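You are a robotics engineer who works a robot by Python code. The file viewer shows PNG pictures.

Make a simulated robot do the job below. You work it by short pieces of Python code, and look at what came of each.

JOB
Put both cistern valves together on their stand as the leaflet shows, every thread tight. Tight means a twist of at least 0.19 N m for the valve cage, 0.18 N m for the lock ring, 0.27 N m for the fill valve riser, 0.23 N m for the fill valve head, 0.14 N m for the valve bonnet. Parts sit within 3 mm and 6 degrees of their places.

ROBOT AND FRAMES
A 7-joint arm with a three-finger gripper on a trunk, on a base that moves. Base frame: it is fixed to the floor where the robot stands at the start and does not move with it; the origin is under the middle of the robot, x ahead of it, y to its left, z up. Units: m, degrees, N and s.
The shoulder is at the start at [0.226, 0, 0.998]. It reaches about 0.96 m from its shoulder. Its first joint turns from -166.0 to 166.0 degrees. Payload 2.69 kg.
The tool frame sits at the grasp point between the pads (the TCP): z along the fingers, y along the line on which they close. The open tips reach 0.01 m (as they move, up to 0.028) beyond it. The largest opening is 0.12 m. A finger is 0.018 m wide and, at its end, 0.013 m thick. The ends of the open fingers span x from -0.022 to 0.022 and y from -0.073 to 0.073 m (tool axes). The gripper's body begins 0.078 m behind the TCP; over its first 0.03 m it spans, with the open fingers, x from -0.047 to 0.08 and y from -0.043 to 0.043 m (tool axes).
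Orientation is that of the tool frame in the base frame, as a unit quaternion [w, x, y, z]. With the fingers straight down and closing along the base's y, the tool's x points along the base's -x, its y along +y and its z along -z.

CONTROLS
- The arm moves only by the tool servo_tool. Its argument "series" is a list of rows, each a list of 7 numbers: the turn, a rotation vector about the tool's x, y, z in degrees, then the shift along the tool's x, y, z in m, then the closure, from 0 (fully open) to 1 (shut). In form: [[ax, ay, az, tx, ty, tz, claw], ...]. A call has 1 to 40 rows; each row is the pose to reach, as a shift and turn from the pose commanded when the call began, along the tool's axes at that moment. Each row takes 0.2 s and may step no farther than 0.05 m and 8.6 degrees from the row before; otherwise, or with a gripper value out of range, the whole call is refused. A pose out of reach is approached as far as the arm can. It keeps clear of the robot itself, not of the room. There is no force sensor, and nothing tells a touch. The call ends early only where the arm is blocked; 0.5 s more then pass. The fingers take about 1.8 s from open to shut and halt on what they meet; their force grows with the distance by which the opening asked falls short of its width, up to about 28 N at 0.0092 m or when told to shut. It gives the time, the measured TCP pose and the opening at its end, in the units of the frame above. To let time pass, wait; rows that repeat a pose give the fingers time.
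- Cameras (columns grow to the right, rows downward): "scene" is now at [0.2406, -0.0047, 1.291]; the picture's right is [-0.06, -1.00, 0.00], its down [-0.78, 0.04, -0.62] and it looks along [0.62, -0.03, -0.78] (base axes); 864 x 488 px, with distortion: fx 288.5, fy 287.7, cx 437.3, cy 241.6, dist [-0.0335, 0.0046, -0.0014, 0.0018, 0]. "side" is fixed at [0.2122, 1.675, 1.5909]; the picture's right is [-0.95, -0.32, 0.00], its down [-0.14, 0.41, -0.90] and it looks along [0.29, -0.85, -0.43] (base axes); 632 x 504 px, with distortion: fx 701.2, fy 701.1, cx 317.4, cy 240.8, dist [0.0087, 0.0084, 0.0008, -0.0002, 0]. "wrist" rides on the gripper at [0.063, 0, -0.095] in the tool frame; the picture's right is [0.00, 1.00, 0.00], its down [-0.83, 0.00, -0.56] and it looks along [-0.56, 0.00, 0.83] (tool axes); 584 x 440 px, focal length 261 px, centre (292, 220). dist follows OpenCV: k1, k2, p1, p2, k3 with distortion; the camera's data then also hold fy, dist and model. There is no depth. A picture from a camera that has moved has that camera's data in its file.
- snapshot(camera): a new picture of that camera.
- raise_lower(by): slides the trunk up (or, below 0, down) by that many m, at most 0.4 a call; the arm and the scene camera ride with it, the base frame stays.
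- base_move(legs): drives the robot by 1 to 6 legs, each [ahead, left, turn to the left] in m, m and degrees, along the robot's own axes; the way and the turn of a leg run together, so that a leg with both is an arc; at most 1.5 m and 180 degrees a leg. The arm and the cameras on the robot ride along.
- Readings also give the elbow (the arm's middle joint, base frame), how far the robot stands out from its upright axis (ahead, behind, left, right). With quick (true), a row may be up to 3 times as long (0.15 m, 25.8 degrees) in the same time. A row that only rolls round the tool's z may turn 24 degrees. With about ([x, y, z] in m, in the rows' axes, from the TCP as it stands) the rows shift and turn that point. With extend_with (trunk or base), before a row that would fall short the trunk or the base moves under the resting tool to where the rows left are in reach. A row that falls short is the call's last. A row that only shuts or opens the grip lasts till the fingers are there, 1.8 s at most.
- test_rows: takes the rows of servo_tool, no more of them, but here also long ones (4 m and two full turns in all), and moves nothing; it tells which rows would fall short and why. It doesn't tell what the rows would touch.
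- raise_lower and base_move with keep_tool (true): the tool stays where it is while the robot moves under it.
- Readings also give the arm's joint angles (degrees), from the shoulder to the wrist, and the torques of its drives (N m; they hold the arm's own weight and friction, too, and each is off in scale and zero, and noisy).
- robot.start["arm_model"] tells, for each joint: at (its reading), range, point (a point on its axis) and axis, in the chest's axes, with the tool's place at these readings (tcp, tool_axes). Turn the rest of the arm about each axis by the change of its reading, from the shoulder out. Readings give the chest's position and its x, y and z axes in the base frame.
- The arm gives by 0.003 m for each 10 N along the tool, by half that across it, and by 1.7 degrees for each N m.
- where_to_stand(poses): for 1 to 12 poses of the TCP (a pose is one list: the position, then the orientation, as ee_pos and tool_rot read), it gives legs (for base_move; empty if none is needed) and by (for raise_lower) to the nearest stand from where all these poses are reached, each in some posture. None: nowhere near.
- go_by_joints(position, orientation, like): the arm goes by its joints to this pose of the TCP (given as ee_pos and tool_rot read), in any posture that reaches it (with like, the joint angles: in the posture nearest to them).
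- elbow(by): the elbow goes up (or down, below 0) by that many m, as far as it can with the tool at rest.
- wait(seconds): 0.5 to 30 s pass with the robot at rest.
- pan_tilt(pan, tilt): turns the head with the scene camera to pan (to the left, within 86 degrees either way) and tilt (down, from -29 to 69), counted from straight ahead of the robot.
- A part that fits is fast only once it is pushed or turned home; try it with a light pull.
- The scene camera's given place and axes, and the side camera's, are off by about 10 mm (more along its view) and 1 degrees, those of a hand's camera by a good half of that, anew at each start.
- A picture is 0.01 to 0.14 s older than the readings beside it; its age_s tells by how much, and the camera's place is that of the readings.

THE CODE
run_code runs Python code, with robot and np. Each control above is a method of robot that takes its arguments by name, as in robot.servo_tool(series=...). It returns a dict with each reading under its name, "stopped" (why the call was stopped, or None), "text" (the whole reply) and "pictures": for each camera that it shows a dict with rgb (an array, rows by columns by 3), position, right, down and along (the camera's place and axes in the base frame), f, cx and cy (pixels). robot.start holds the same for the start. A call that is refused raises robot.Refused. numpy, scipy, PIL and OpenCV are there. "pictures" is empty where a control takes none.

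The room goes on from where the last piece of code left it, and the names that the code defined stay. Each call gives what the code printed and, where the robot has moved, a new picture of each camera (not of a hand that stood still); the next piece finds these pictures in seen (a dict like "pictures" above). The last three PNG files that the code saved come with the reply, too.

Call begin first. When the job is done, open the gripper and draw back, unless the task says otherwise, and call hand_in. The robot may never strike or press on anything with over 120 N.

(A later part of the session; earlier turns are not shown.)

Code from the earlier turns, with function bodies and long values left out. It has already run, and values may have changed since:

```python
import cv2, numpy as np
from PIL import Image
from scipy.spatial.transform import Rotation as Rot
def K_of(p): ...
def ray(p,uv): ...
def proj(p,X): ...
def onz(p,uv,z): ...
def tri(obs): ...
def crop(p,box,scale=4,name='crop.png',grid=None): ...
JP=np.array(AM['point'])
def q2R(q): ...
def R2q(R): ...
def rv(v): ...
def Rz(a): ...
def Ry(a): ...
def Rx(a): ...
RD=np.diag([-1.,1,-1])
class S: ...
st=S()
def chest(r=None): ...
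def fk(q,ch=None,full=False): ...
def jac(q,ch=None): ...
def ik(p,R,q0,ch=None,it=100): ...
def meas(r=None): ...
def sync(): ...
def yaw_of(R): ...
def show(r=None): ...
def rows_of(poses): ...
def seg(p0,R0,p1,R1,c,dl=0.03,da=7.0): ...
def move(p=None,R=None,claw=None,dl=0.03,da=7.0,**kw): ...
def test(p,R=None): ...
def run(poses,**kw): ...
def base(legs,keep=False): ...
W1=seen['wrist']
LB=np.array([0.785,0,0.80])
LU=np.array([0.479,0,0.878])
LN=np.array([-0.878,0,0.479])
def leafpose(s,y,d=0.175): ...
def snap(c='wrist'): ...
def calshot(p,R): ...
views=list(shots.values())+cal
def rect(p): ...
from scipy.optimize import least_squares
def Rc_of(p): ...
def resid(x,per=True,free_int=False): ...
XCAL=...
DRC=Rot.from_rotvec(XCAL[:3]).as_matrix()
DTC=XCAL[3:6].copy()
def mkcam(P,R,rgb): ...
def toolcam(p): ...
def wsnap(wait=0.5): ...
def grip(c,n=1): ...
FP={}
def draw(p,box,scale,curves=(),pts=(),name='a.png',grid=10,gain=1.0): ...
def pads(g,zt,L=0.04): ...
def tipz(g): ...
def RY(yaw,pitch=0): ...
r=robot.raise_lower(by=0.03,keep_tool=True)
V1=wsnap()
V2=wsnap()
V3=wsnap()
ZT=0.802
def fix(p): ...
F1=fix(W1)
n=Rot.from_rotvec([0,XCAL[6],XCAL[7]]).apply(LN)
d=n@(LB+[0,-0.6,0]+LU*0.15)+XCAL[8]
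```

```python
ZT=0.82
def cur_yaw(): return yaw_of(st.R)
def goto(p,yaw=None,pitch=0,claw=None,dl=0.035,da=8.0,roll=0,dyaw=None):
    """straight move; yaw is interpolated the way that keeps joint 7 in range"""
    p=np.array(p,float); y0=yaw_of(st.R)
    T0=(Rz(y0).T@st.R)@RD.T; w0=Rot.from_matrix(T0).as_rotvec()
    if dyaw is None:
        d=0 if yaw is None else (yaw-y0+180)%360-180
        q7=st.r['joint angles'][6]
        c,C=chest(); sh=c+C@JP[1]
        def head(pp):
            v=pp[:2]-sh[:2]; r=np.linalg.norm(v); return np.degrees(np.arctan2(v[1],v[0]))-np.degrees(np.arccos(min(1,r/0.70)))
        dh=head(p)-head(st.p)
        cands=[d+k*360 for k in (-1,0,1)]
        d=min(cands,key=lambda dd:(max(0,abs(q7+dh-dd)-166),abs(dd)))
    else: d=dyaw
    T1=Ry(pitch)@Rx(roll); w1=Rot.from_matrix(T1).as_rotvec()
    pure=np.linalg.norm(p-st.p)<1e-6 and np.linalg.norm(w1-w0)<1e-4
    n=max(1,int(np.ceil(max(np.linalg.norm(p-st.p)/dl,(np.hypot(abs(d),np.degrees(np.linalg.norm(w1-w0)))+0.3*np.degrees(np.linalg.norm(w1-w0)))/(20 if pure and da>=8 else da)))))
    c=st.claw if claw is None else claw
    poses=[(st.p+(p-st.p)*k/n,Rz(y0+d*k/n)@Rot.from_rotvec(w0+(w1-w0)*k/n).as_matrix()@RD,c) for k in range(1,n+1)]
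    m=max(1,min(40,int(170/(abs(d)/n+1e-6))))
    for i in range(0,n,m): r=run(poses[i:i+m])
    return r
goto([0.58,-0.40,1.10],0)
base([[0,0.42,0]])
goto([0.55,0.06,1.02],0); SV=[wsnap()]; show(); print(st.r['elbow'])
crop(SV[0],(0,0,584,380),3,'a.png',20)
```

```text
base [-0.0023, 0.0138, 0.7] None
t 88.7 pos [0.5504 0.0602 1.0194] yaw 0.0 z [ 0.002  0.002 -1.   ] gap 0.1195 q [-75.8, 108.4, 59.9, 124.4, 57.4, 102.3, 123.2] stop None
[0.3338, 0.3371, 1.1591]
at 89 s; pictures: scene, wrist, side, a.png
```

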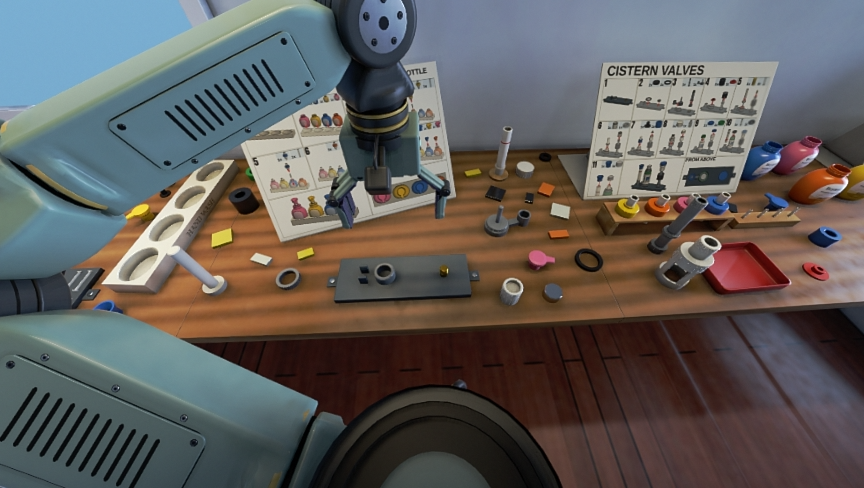

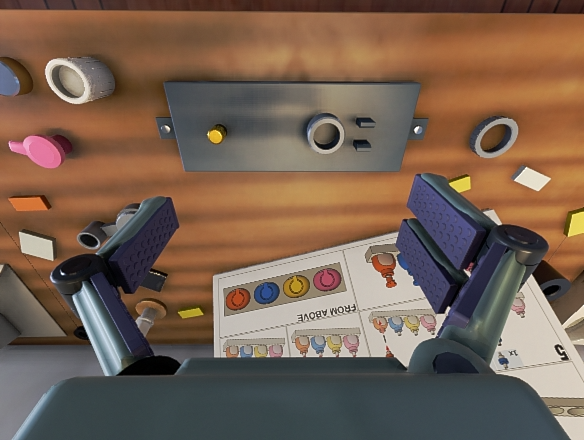

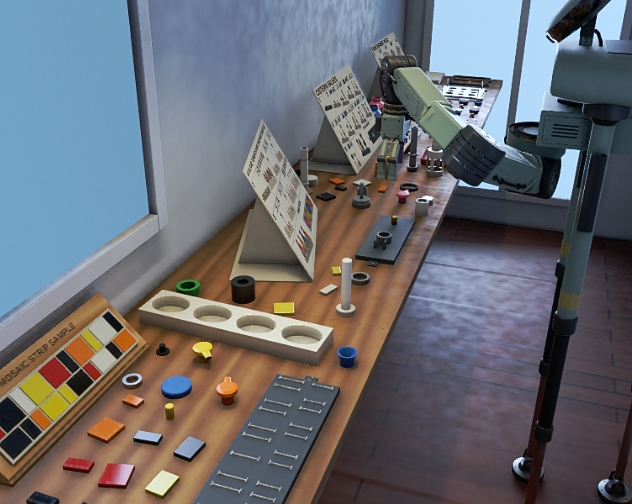

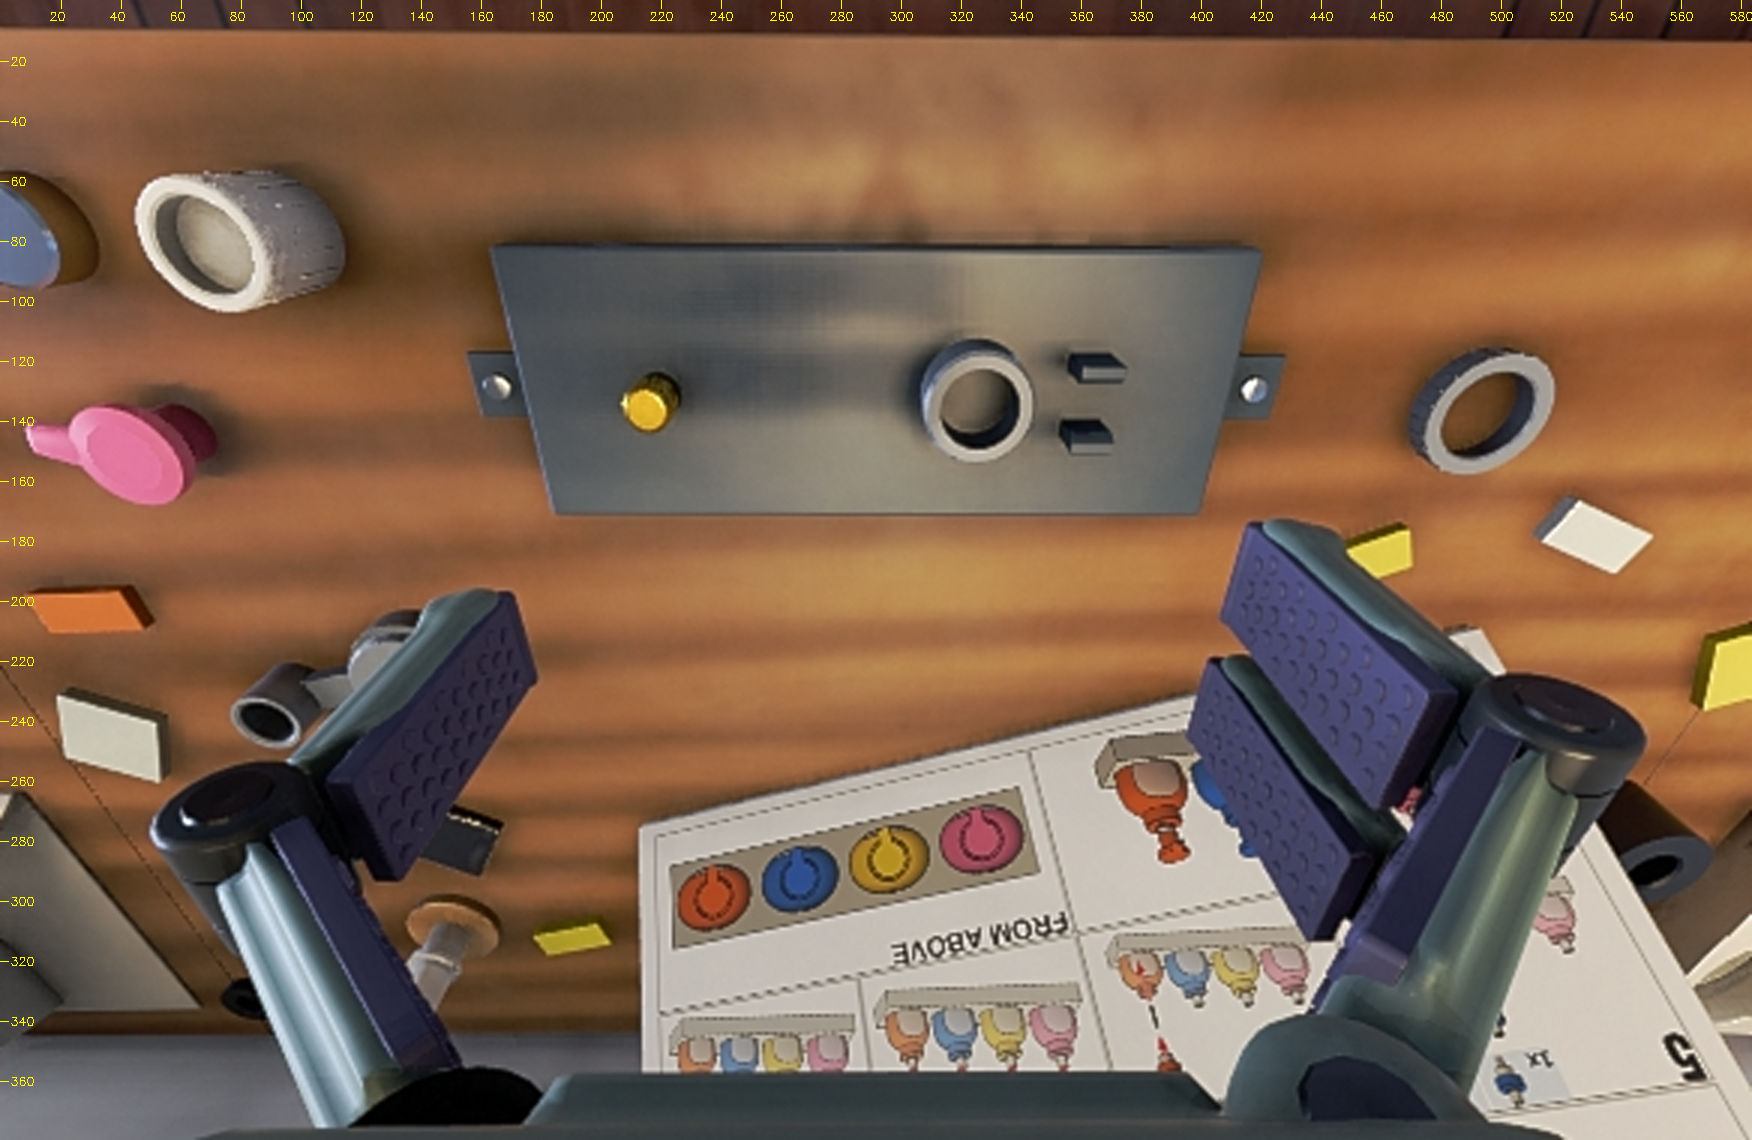

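```python
SC=[]
def ssnap(c='scene'):
    p=robot.snapshot(camera=c)['pictures'][c]; p['tcp']=meas(); return p
for yaw,p in [(0,[0.555,0.045,0.92]),(90,[0.555,0.045,0.92]),(180,[0.555,0.045,0.92]),(270,[0.555,0.045,0.92])]:
    goto(p,yaw); SV.append(wsnap()); SC.append(ssnap()); show()
Image.fromarray(np.vstack([np.hstack([crop(SV[1+2*i+j],(110,20,490,360),2.5,None,20) for j in range(2)]) for i in range(2)])).save('a.png')
Image.fromarray(np.hstack([crop(s,(300,20,500,300),2.5,None,20) for s in SC])).save('b.png')
```

```text
t 90.2 pos [0.5549 0.0468 0.9203] yaw 0.0 z [ 0.002  0.002 -1.   ] gap 0.1195 q [-74.0, 103.0, 72.5, 132.5, 68.8, 93.8, 119.3] stop None
t 92.1 pos [0.5548 0.0465 0.9203] yaw 89.8 z [-0.    -0.003 -1.   ] gap 0.1195 q [-75.9, 108.8, 75.1, 132.6, 66.2, 87.7, 31.8] stop None
t 93.9 pos [0.5553 0.0453 0.9204] yaw 179.9 z [ 0.002  0.002 -1.   ] gap 0.1195 q [-76.0, 109.5, 75.1, 132.5, 65.9, 87.3, -58.0] stop None
t 95.9 pos [0.5541 0.0464 0.9189] yaw -90.2 z [ 0.001  0.001 -1.   ] gap 0.1195 q [-76.0, 109.5, 75.0, 132.5, 65.9, 87.5, -148.1] stop None
at 96 s; pictures: scene, wrist, side, a.png, b.png
```

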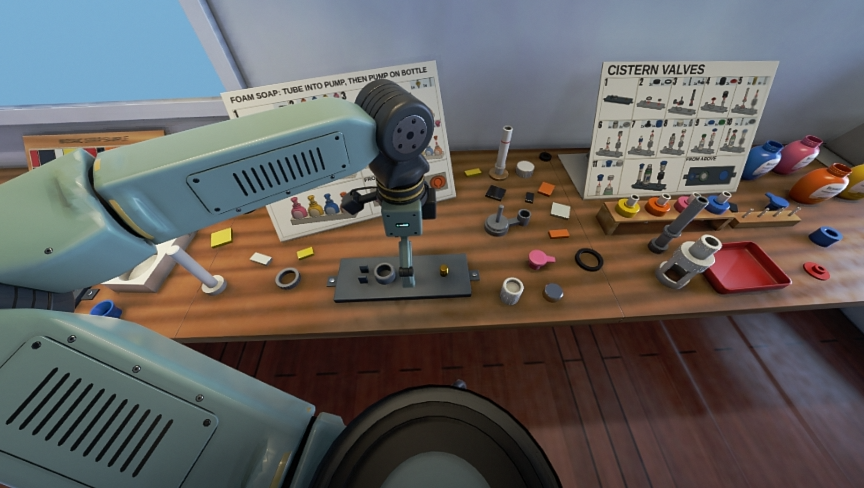

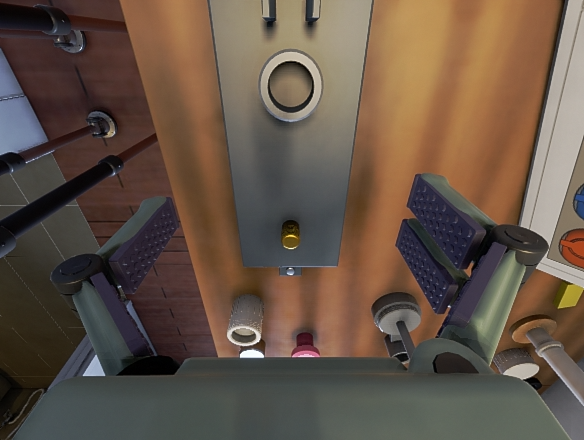

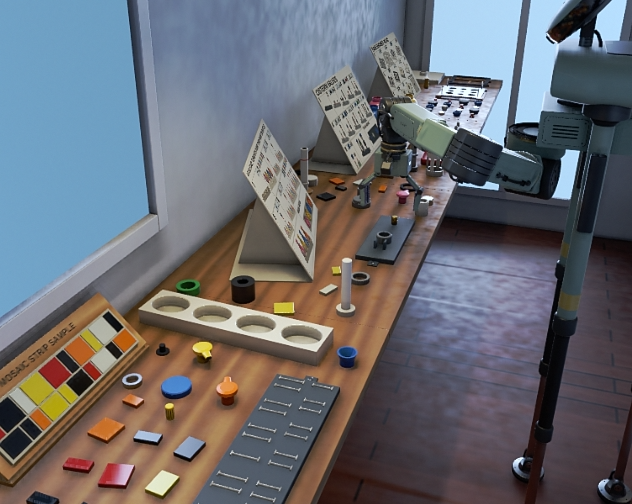

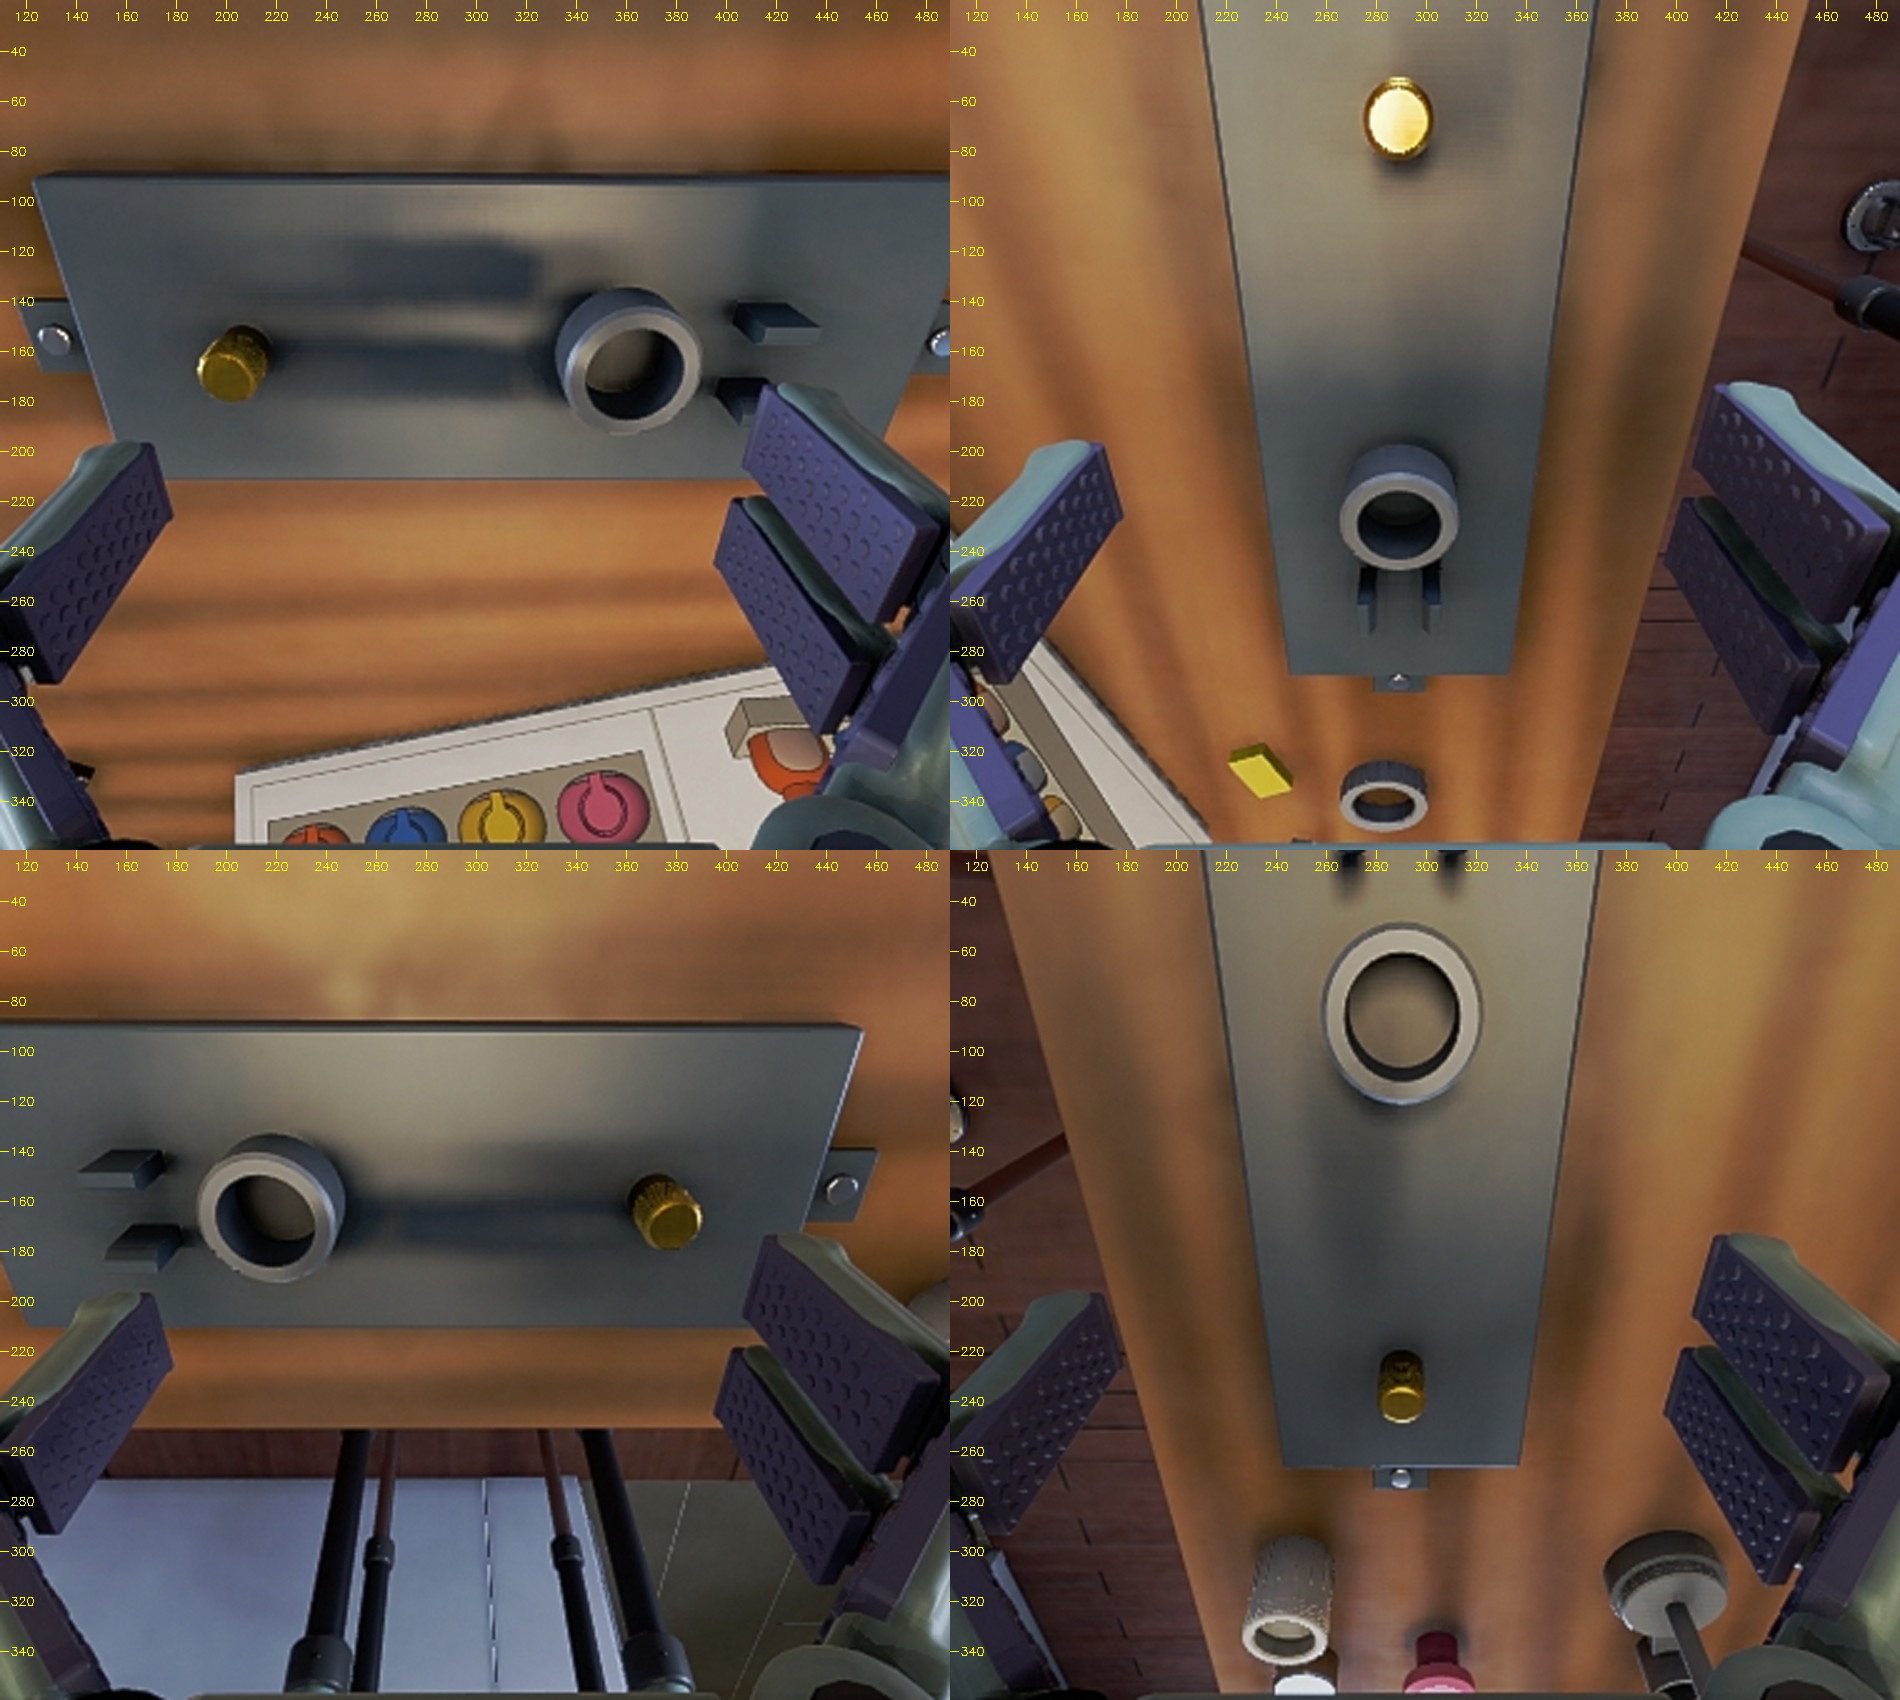

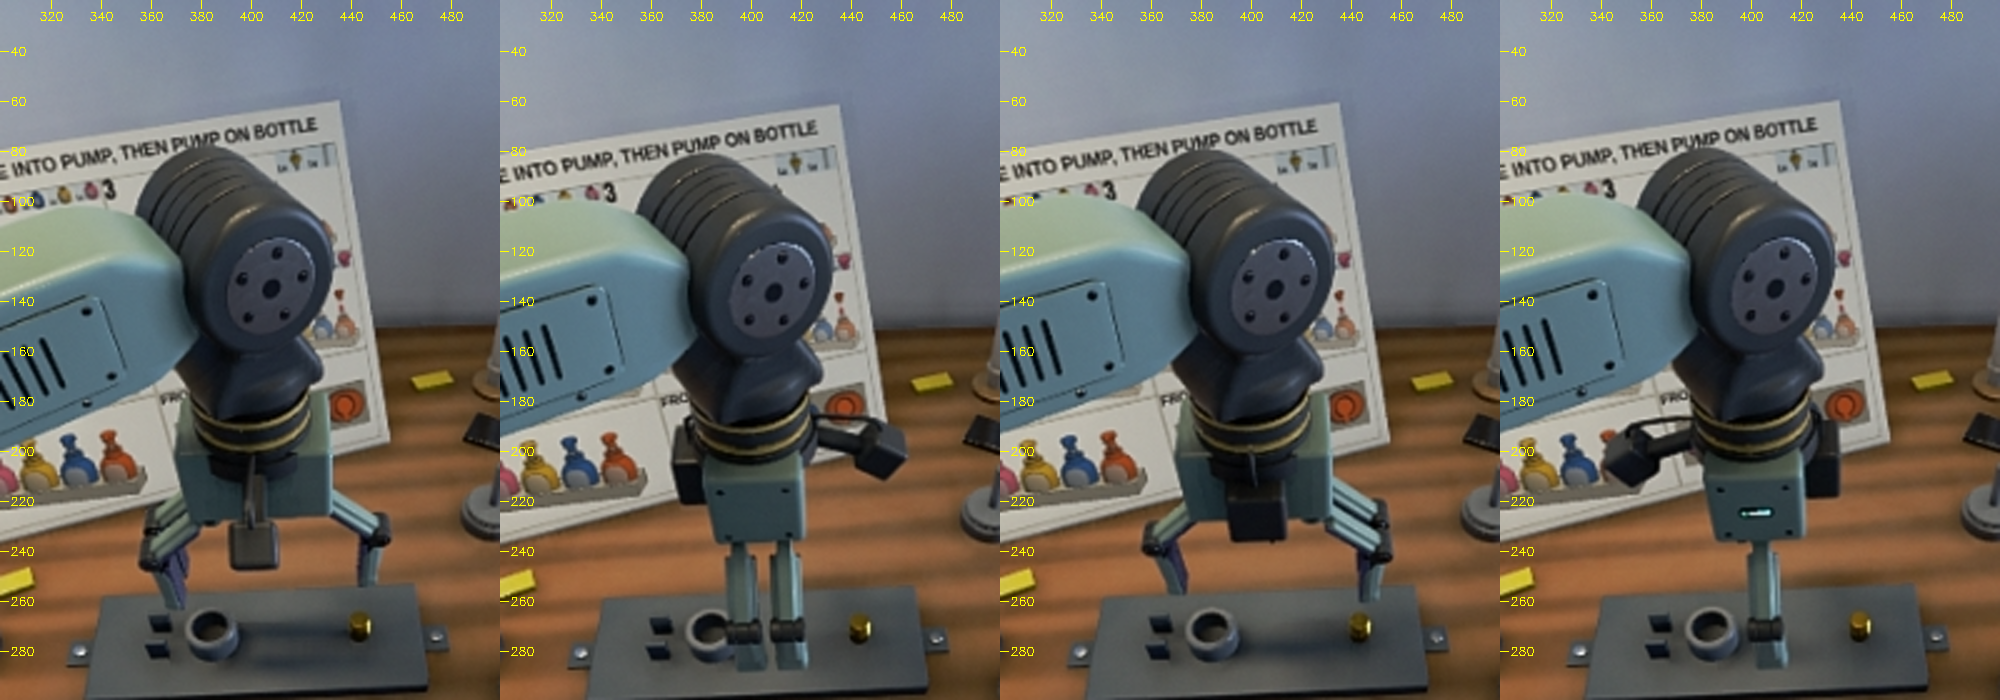

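```python
from scipy.ndimage import map_coordinates, gaussian_filter1d
def pj(p,X):
    X=np.asarray(X,float)-p['position']
    if 'dist' in p: return np.atleast_2d(proj(p,X+p['position']))
    d=X@p['along']; return np.stack([p['f']*(X@p['right'])/d+p['cx'],p['f']*(X@p['down'])/d+p['cy']],-1)
def circ(c,r,z,th=None):
    th=np.linspace(0,2*np.pi,60,endpoint=False) if th is None else th
    return np.stack([c[0]+r*np.cos(th),c[1]+r*np.sin(th),np.full(len(th),z)],1)
def arcth(p,c,arc,n=48):
    a0=np.arctan2(p['position'][1]-c[1],p['position'][0]-c[0])
    if arc=='all': return a0+np.linspace(0,2*np.pi,n,endpoint=False)
    if arc=='near': arc=[(-70,70)]
    if arc=='far': arc=[(110,250)]
    if isinstance(arc,tuple): arc=[arc]
    return a0+np.radians(np.concatenate([np.arange(a,b+1,360/n) for a,b in arc]))
def edges(p,uv,nr,w,pol=0):
    im=p.setdefault('flt',np.sqrt(p['rgb'].astype(np.float32)/255)*255)
    s=np.arange(-w-1.5,w+1.51,0.25); tg=np.stack([-nr[:,1],nr[:,0]],1)
    prof=0
    for o in (-0.7,0,0.7):
        Q=uv[:,None]+s[None,:,None]*nr[:,None]+o*tg[:,None]
        prof=prof+np.stack([map_coordinates(im[...,k],[Q[...,1],Q[...,0]],order=1,mode='nearest') for k in range(3)],-1)/3
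    G=gaussian_filter1d(prof,2.0,axis=1,order=1)*4
    g=np.linalg.norm(G,axis=-1)
    if pol: g=g*(G.sum(-1)*pol>0)
    pk=np.zeros_like(g,bool); pk[:,1:-1]=(g[:,1:-1]>=g[:,:-2])&(g[:,1:-1]>g[:,2:])
    sc=g*pk*np.exp(-0.5*(s/w)**2)*(np.abs(s)<=w)
    k=np.clip(sc.argmax(1),1,len(s)-2); i=np.arange(len(uv))
    den=g[i,k-1]-2*g[i,k]+g[i,k+1]; off=np.where(den<-1e-6,0.5*(g[i,k-1]-g[i,k+1])/np.minimum(den,-1e-6),0)
    ok=(sc[i,k]>4)&(uv[:,0]>3)&(uv[:,1]>3)&(uv[:,0]<im.shape[1]-4)&(uv[:,1]<im.shape[0]-4)
    return uv+(s[k]+0.25*np.clip(off,-1,1))[:,None]*nr, ok, np.minimum(g[i,k],30)/30
def fitc(vs,par,circles,free,ws=(3,2,1.5,1.2),verbose=True,perview=False):
    """par: dict with x,y and named radii/heights; circles: (r,z,arc[,pol]) as names or numbers"""
    par=dict(par); val=lambda P,v: P[v] if isinstance(v,str) else (v(P) if callable(v) else v)
    for w in ws:
        obs=[]
        for vi,p in enumerate(vs):
            for cc in circles:
                r,z,arc=cc[:3]; c=(par['x'],par['y']); th=arcth(p,c,arc)
                uv=pj(p,circ(c,val(par,r),val(par,z),th)); t=pj(p,circ(c,val(par,r),val(par,z),th+0.01))-uv
                nr=np.stack([t[:,1],-t[:,0]],1); nr/=np.linalg.norm(nr,axis=1,keepdims=True)
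                out=pj(p,circ(c,val(par,r)+1e-4,val(par,z),th))-uv; nr*=np.sign((nr*out).sum(1))[:,None]
                e,ok,wt=edges(p,uv,nr,w,cc[3] if len(cc)>3 else 0)
                obs.append((vi,r,z,th[ok],e[ok],nr[ok],np.sqrt(wt[ok])))
        nf=len(free)
        def res(x):
            P=dict(par); P.update(zip(free,x[:nf])); o=[]
            for vi,r,z,th,e,nr,wt in obs:
                d=x[nf+3*vi:nf+3*vi+3] if perview else 0
                o.append(((pj(vs[vi],circ((P['x'],P['y']),val(P,r),val(P,z),th)+d)-e)*nr).sum(1)*wt)
            if perview: o.append(x[nf:]/0.0005*0.6)
            return np.concatenate(o)
        x0=np.r_[[par[k] for k in free],np.zeros(3*len(vs) if perview else 0)]
        sol=least_squares(res,x0,loss='cauchy',f_scale=0.5,x_scale=1e-3,diff_step=None)
        par.update(zip(free,[float(v) for v in sol.x[:nf]]))
    if verbose: print({k:round(v,4) for k,v in par.items()},'n',len(sol.fun),'med px %.2f'%np.median(np.abs(sol.fun)), (sol.x[nf:].reshape(-1,3)*1e3).round(1).tolist() if perview else '')
    return par
def overlay(vs,par,circles,half=45,scale=6,name='a.png',gain=1.0,cols=3,zc=None,extra=()):
    val=lambda P,v: P[v] if isinstance(v,str) else (v(P) if callable(v) else v)
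    ims=[]
    for p in vs:
        c=(par['x'],par['y']); zs=[val(par,cc[1]) for cc in circles]
        u=pj(p,np.array([[c[0],c[1],np.mean([min(zs),max(zs)]) if zc is None else zc]]))[0]
        H,W=p['rgb'].shape[:2]
        u=np.clip(np.round(u).astype(int),half,[W-half,H-half])
        ims.append(draw(p,(u[0]-half,u[1]-half,u[0]+half,u[1]+half),scale,[circ(c,val(par,cc[0]),val(par,cc[1]),arcth(p,c,cc[2],40)) for cc in circles]+list(extra),name=None,gain=gain))
    cols=min(cols,len(ims))
    while len(ims)%cols: ims.append(ims[0]*0)
    im=np.vstack([np.hstack(ims[i:i+cols]) for i in range(0,len(ims),cols)])
    if name: Image.fromarray(im).save(name)
    return im
print(tri([(SV[1],(362.5,167.5)),(SV[2],(289,229)),(SV[3],(214,166)),(SV[4],(290.5,86))]))
print(tri([(SV[1],(201.5,169)),(SV[2],(289,68)),(SV[3],(378,168)),(SV[4],(290,240.5))]))
print('plate corner',tri([(SV[0],(163.5,82)),(SV[1],(122.5,92.5)),(SV[4],(241.5,265.5))]))
print('plate corner',tri([(SV[0],(184.5,171)),(SV[3],(455,92)),(SV[4],(337,265.5))]))
print('plate corner',tri([(SV[0],(420,83)),(SV[2],(333,289))]),tri([(SV[0],(399,171)),(SV[2],(245,289))]))
```

```text
(array([0.5549, 0.0991, 0.8482]), [array([0.8, 0.5]), array([-0.1, -1.1]), array([0.3, 1.2]), array([ 0.7, -0.6])])
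(array([ 0.555 , -0.0178,  0.851 ]), [array([-0.6,  0.2]), array([-0.5, -1.8]), array([-1.9,  1.2]), array([ 0.6, -0.2])])
plate corner (array([ 0.5073, -0.0656,  0.8327]), [array([ 0.4, -0.8]), array([ 1.1, -1.2]), array([1.3, 1.3])])
plate corner (array([ 0.6031, -0.0677,  0.8302]), [array([-0.5, -0.5]), array([-2.1, -0.3]), array([0.6, 0.9])])
plate corner (array([0.5074, 0.19  , 0.8335]), [array([0.1, 0.2]), array([ 0.2, -0.1])]) (array([0.6025, 0.1919, 0.8314]), [array([0. , 0.1]), array([ 0.2, -0.1])])
at 96 s; pictures: none, as the robot has not moved
```

```python
BC=[('ri','zt','all'),('ro','zc',(75,285)),('ro',0.832,(-50,50))]
B=fitc(SV,dict(x=0.555,y=0.099,ri=0.0145,ro=0.020,zt=0.849,zc=0.848),BC[:2],['x','y','ri','ro','zt','zc'],perview=True)
overlay(SV,B,BC,name='a.png',gain=1.3)
SCc=[('r','zc',(95,265)),('r',0.832,(-60,60))]
Sd=fitc(SV,dict(x=0.555,y=-0.018,r=0.0082,zc=0.85),SCc,['x','y','r','zc'],perview=True)
overlay(SV,Sd,SCc,half=25,scale=10,name='b.png',gain=1.3)
for v in SV: print((v['m1'][0]-v['cmd'][0])*1e3,(v['m2'][0]-v['cmd'][0])*1e3,np.degrees(Rot.from_matrix(v['m1'][1]@v['cmd'][1].T).as_rotvec()).round(2),np.degrees(Rot.from_matrix(v['m2'][1]@v['cmd'][1].T).as_rotvec()).round(2),(fk(v['q'],v['chest'])[0]-v['cmd'][0])*1e3)
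```

```text
{'x': 0.5546, 'y': 0.0976, 'ri': 0.0137, 'ro': 0.0195, 'zt': 0.8534, 'zc': 0.8518} n 360 med px 0.12 [[0.1, -0.2, -0.3], [-0.3, 0.1, 0.2], [0.1, 0.1, 0.1], [1.0, -0.5, -0.1], [-0.1, 0.9, 0.0]]
{'x': 0.5546, 'y': -0.0179, 'r': 0.0073, 'zc': 0.8543} n 205 med px 0.25 [[-0.1, 0.1, -0.1], [-0.2, 0.2, 0.0], [0.1, -0.3, -0.1], [0.6, -0.3, -0.2], [-0.0, 1.1, 0.1]]
[-0.5774 -0.9316  0.0146] [ 0.4  0.2 -0.6] [-0.   -0.19 -0.03] [ 0.11 -0.11  0.  ] [-0.5444 -0.3095  1.2741]
[-1.3916 -0.0321  0.6389] [-0.1  1.8  0.3] [ 0.1  -0.13 -0.08] [ 0.11 -0.11  0.  ] [-1.2989  1.1396  0.3199]
[-1.2903 -0.2475  0.3677] [-0.2  1.5  0.3] [-0.03 -0.01 -0.18] [-0.16  0.   -0.16] [-0.8579  0.6055  0.1683]
[ 0.5593 -1.3981  1.728 ] [0.3 0.3 0.4] [ 0.04 -0.16 -0.04] [ 0.11 -0.11 -0.11] [0.8552 0.2544 0.9372]
[-0.8408  0.8041 -0.5347] [-0.9  1.4 -1.1] [ 0.12 -0.07 -0.06] [ 0.08 -0.08 -0.16] [ 0.5123  0.8844 -1.0457]
at 96 s; pictures: a.png, b.png
```

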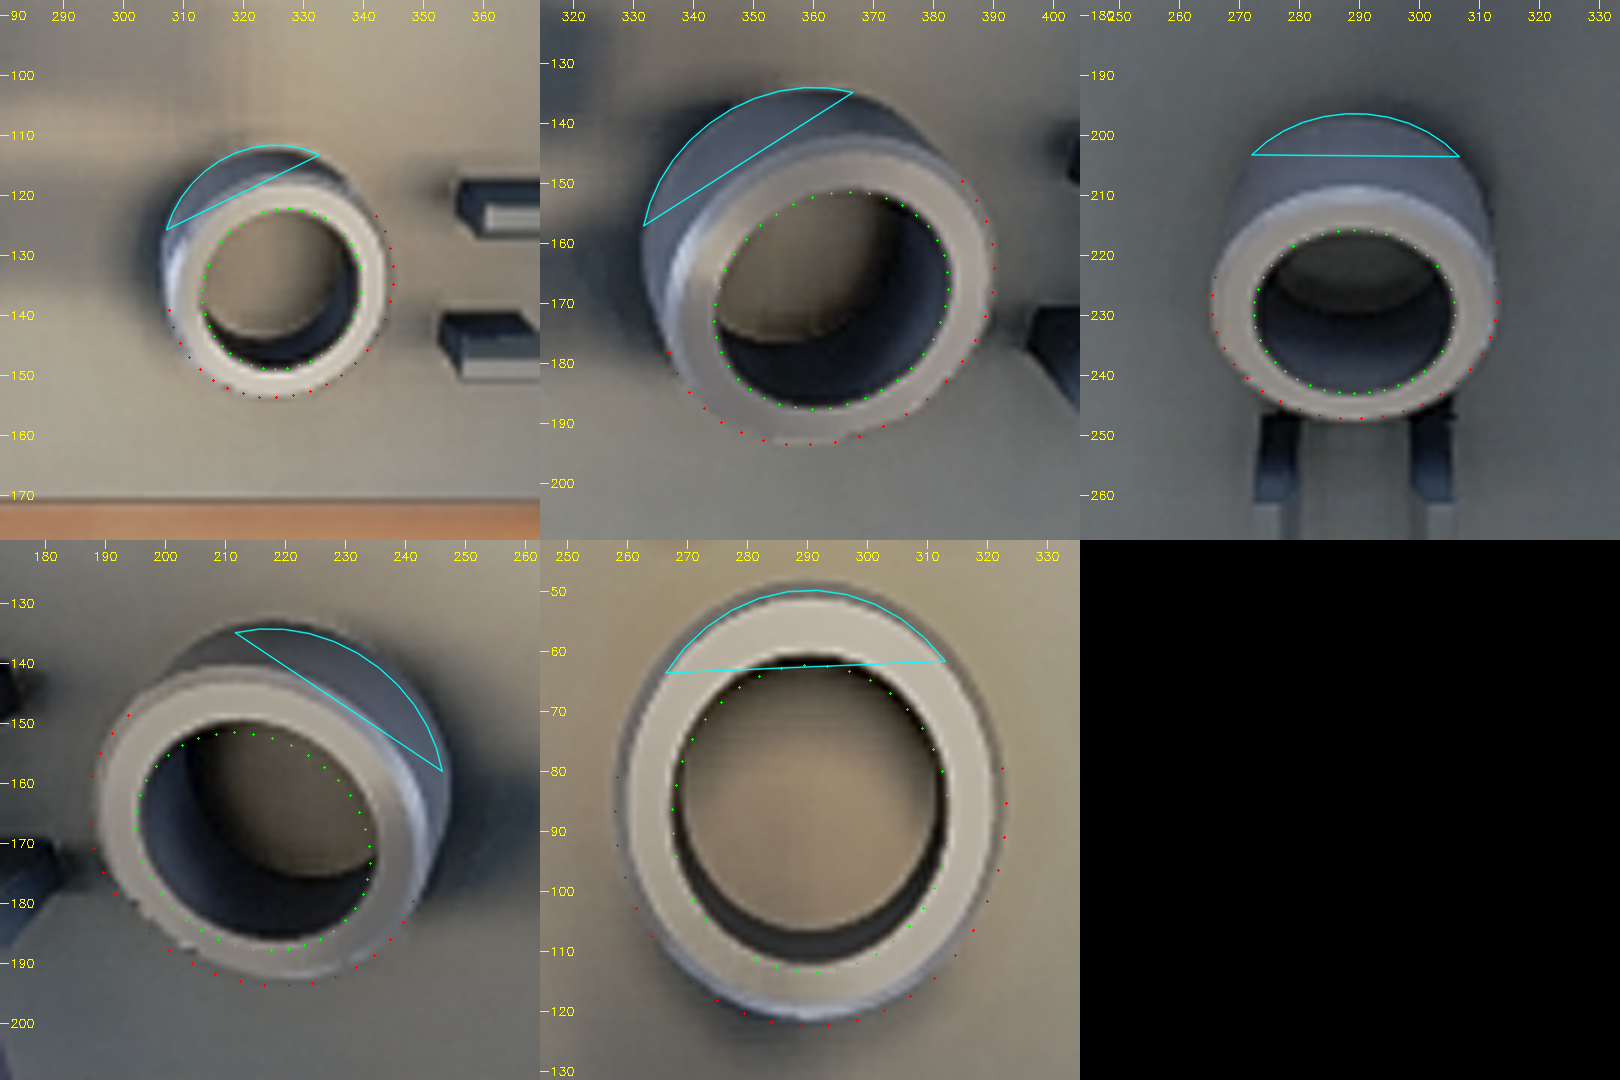

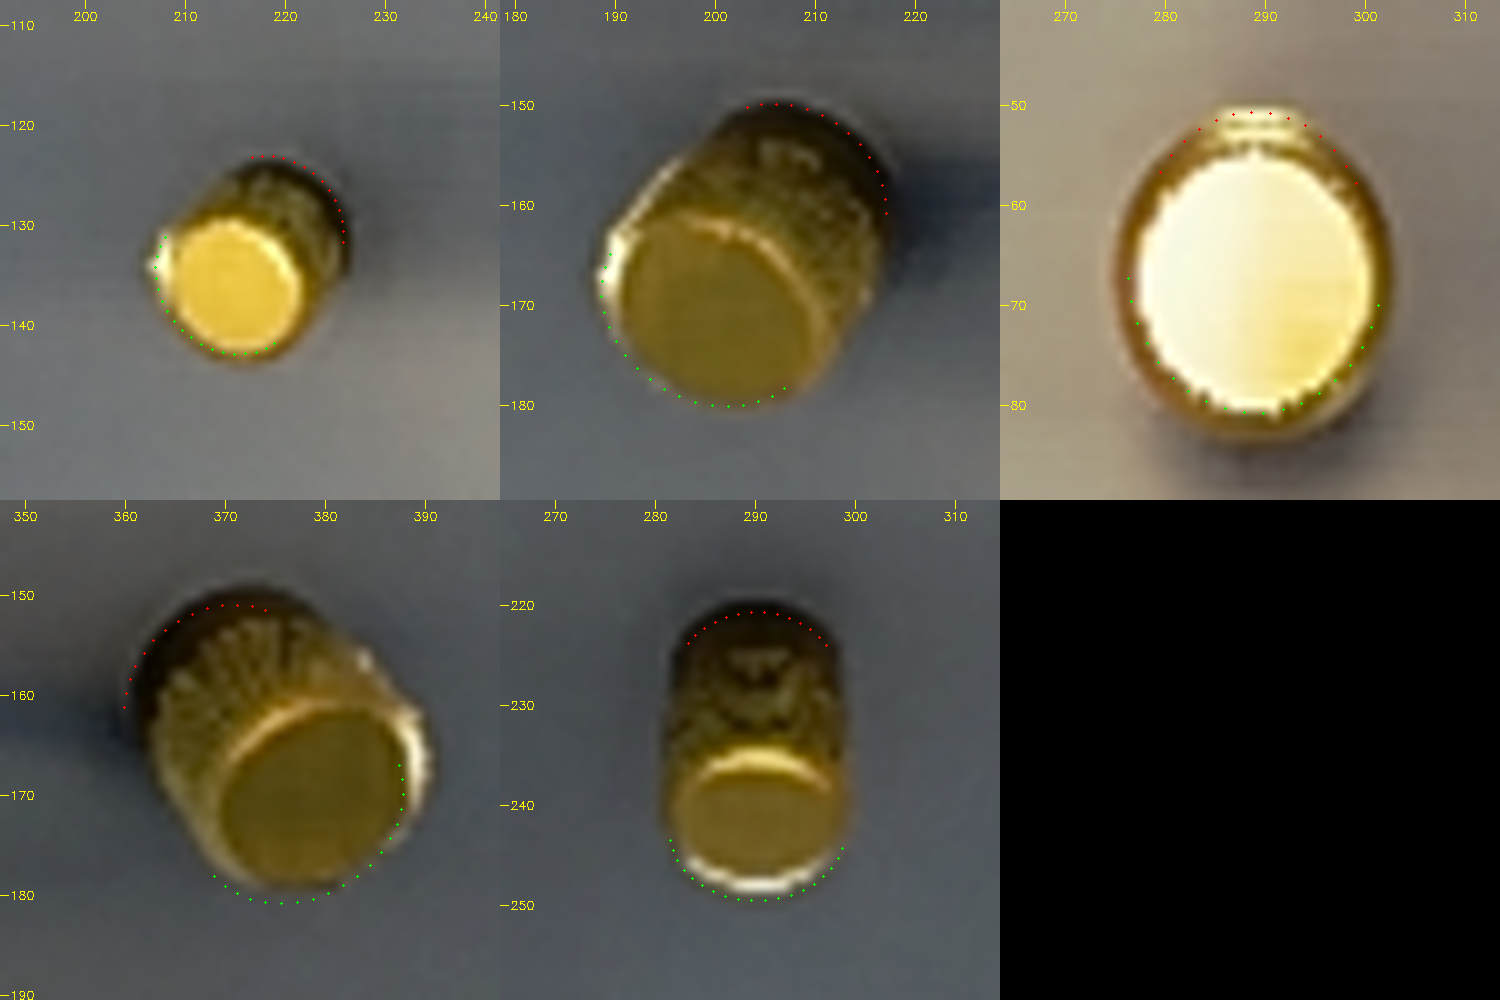

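```python
BOSS=np.array([0.5546,0.0976]); STUD=np.array([0.5546,-0.0179]); ZP=0.832
goto([0.55,0.045,1.10],0)
base([[0.005,0.55,-0.7]])
LV=[]
for p,yaw,pitch in [([0.58,0.50,1.10],0,10),([0.76,0.56,1.10],0,0),([0.66,0.78,1.08],0,10),([0.60,0.86,1.06],0,10)]:
    goto(p,yaw,pitch); LV.append(wsnap()); show(); print(st.r['elbow'])
for v,n in zip([LV[0],LV[1],LV[2]],'abc'): crop(v,(0,0,584,380),3,n+'.png',20)
```

```text
base [0.0003, 0.568, -0.2] None
t 109.8 pos [0.5795 0.5001 1.1007] yaw -0.1 z [-0.175  0.    -0.985] gap 0.1195 q [-52.0, 118.5, 63.5, 103.4, 45.3, 110.2, 113.9] stop None
[0.4413, 0.7898, 1.2133]
t 111.9 pos [0.761  0.5579 1.1013] yaw -0.1 z [-0.004  0.    -1.   ] gap 0.1195 q [-41.3, 116.1, 74.2, 74.4, 67.4, 110.8, 139.1] stop None
[0.4889, 0.7516, 1.1942]
t 114.2 pos [0.6598 0.779  1.0803] yaw 0.0 z [-0.175 -0.002 -0.985] gap 0.1195 q [-70.4, 116.6, 76.4, 81.6, 61.1, 115.5, 160.8] stop None
[0.3675, 0.8557, 1.2002]
t 115.8 pos [0.6016 0.8595 1.0607] yaw 0.0 z [-0.175 -0.002 -0.985] gap 0.1195 q [-83.2, 113.7, 74.7, 86.6, 64.4, 115.3, 169.6] stop None
[0.2977, 0.884, 1.1812]
at 116 s; pictures: scene, wrist, side, a.png, b.png, c.png
```

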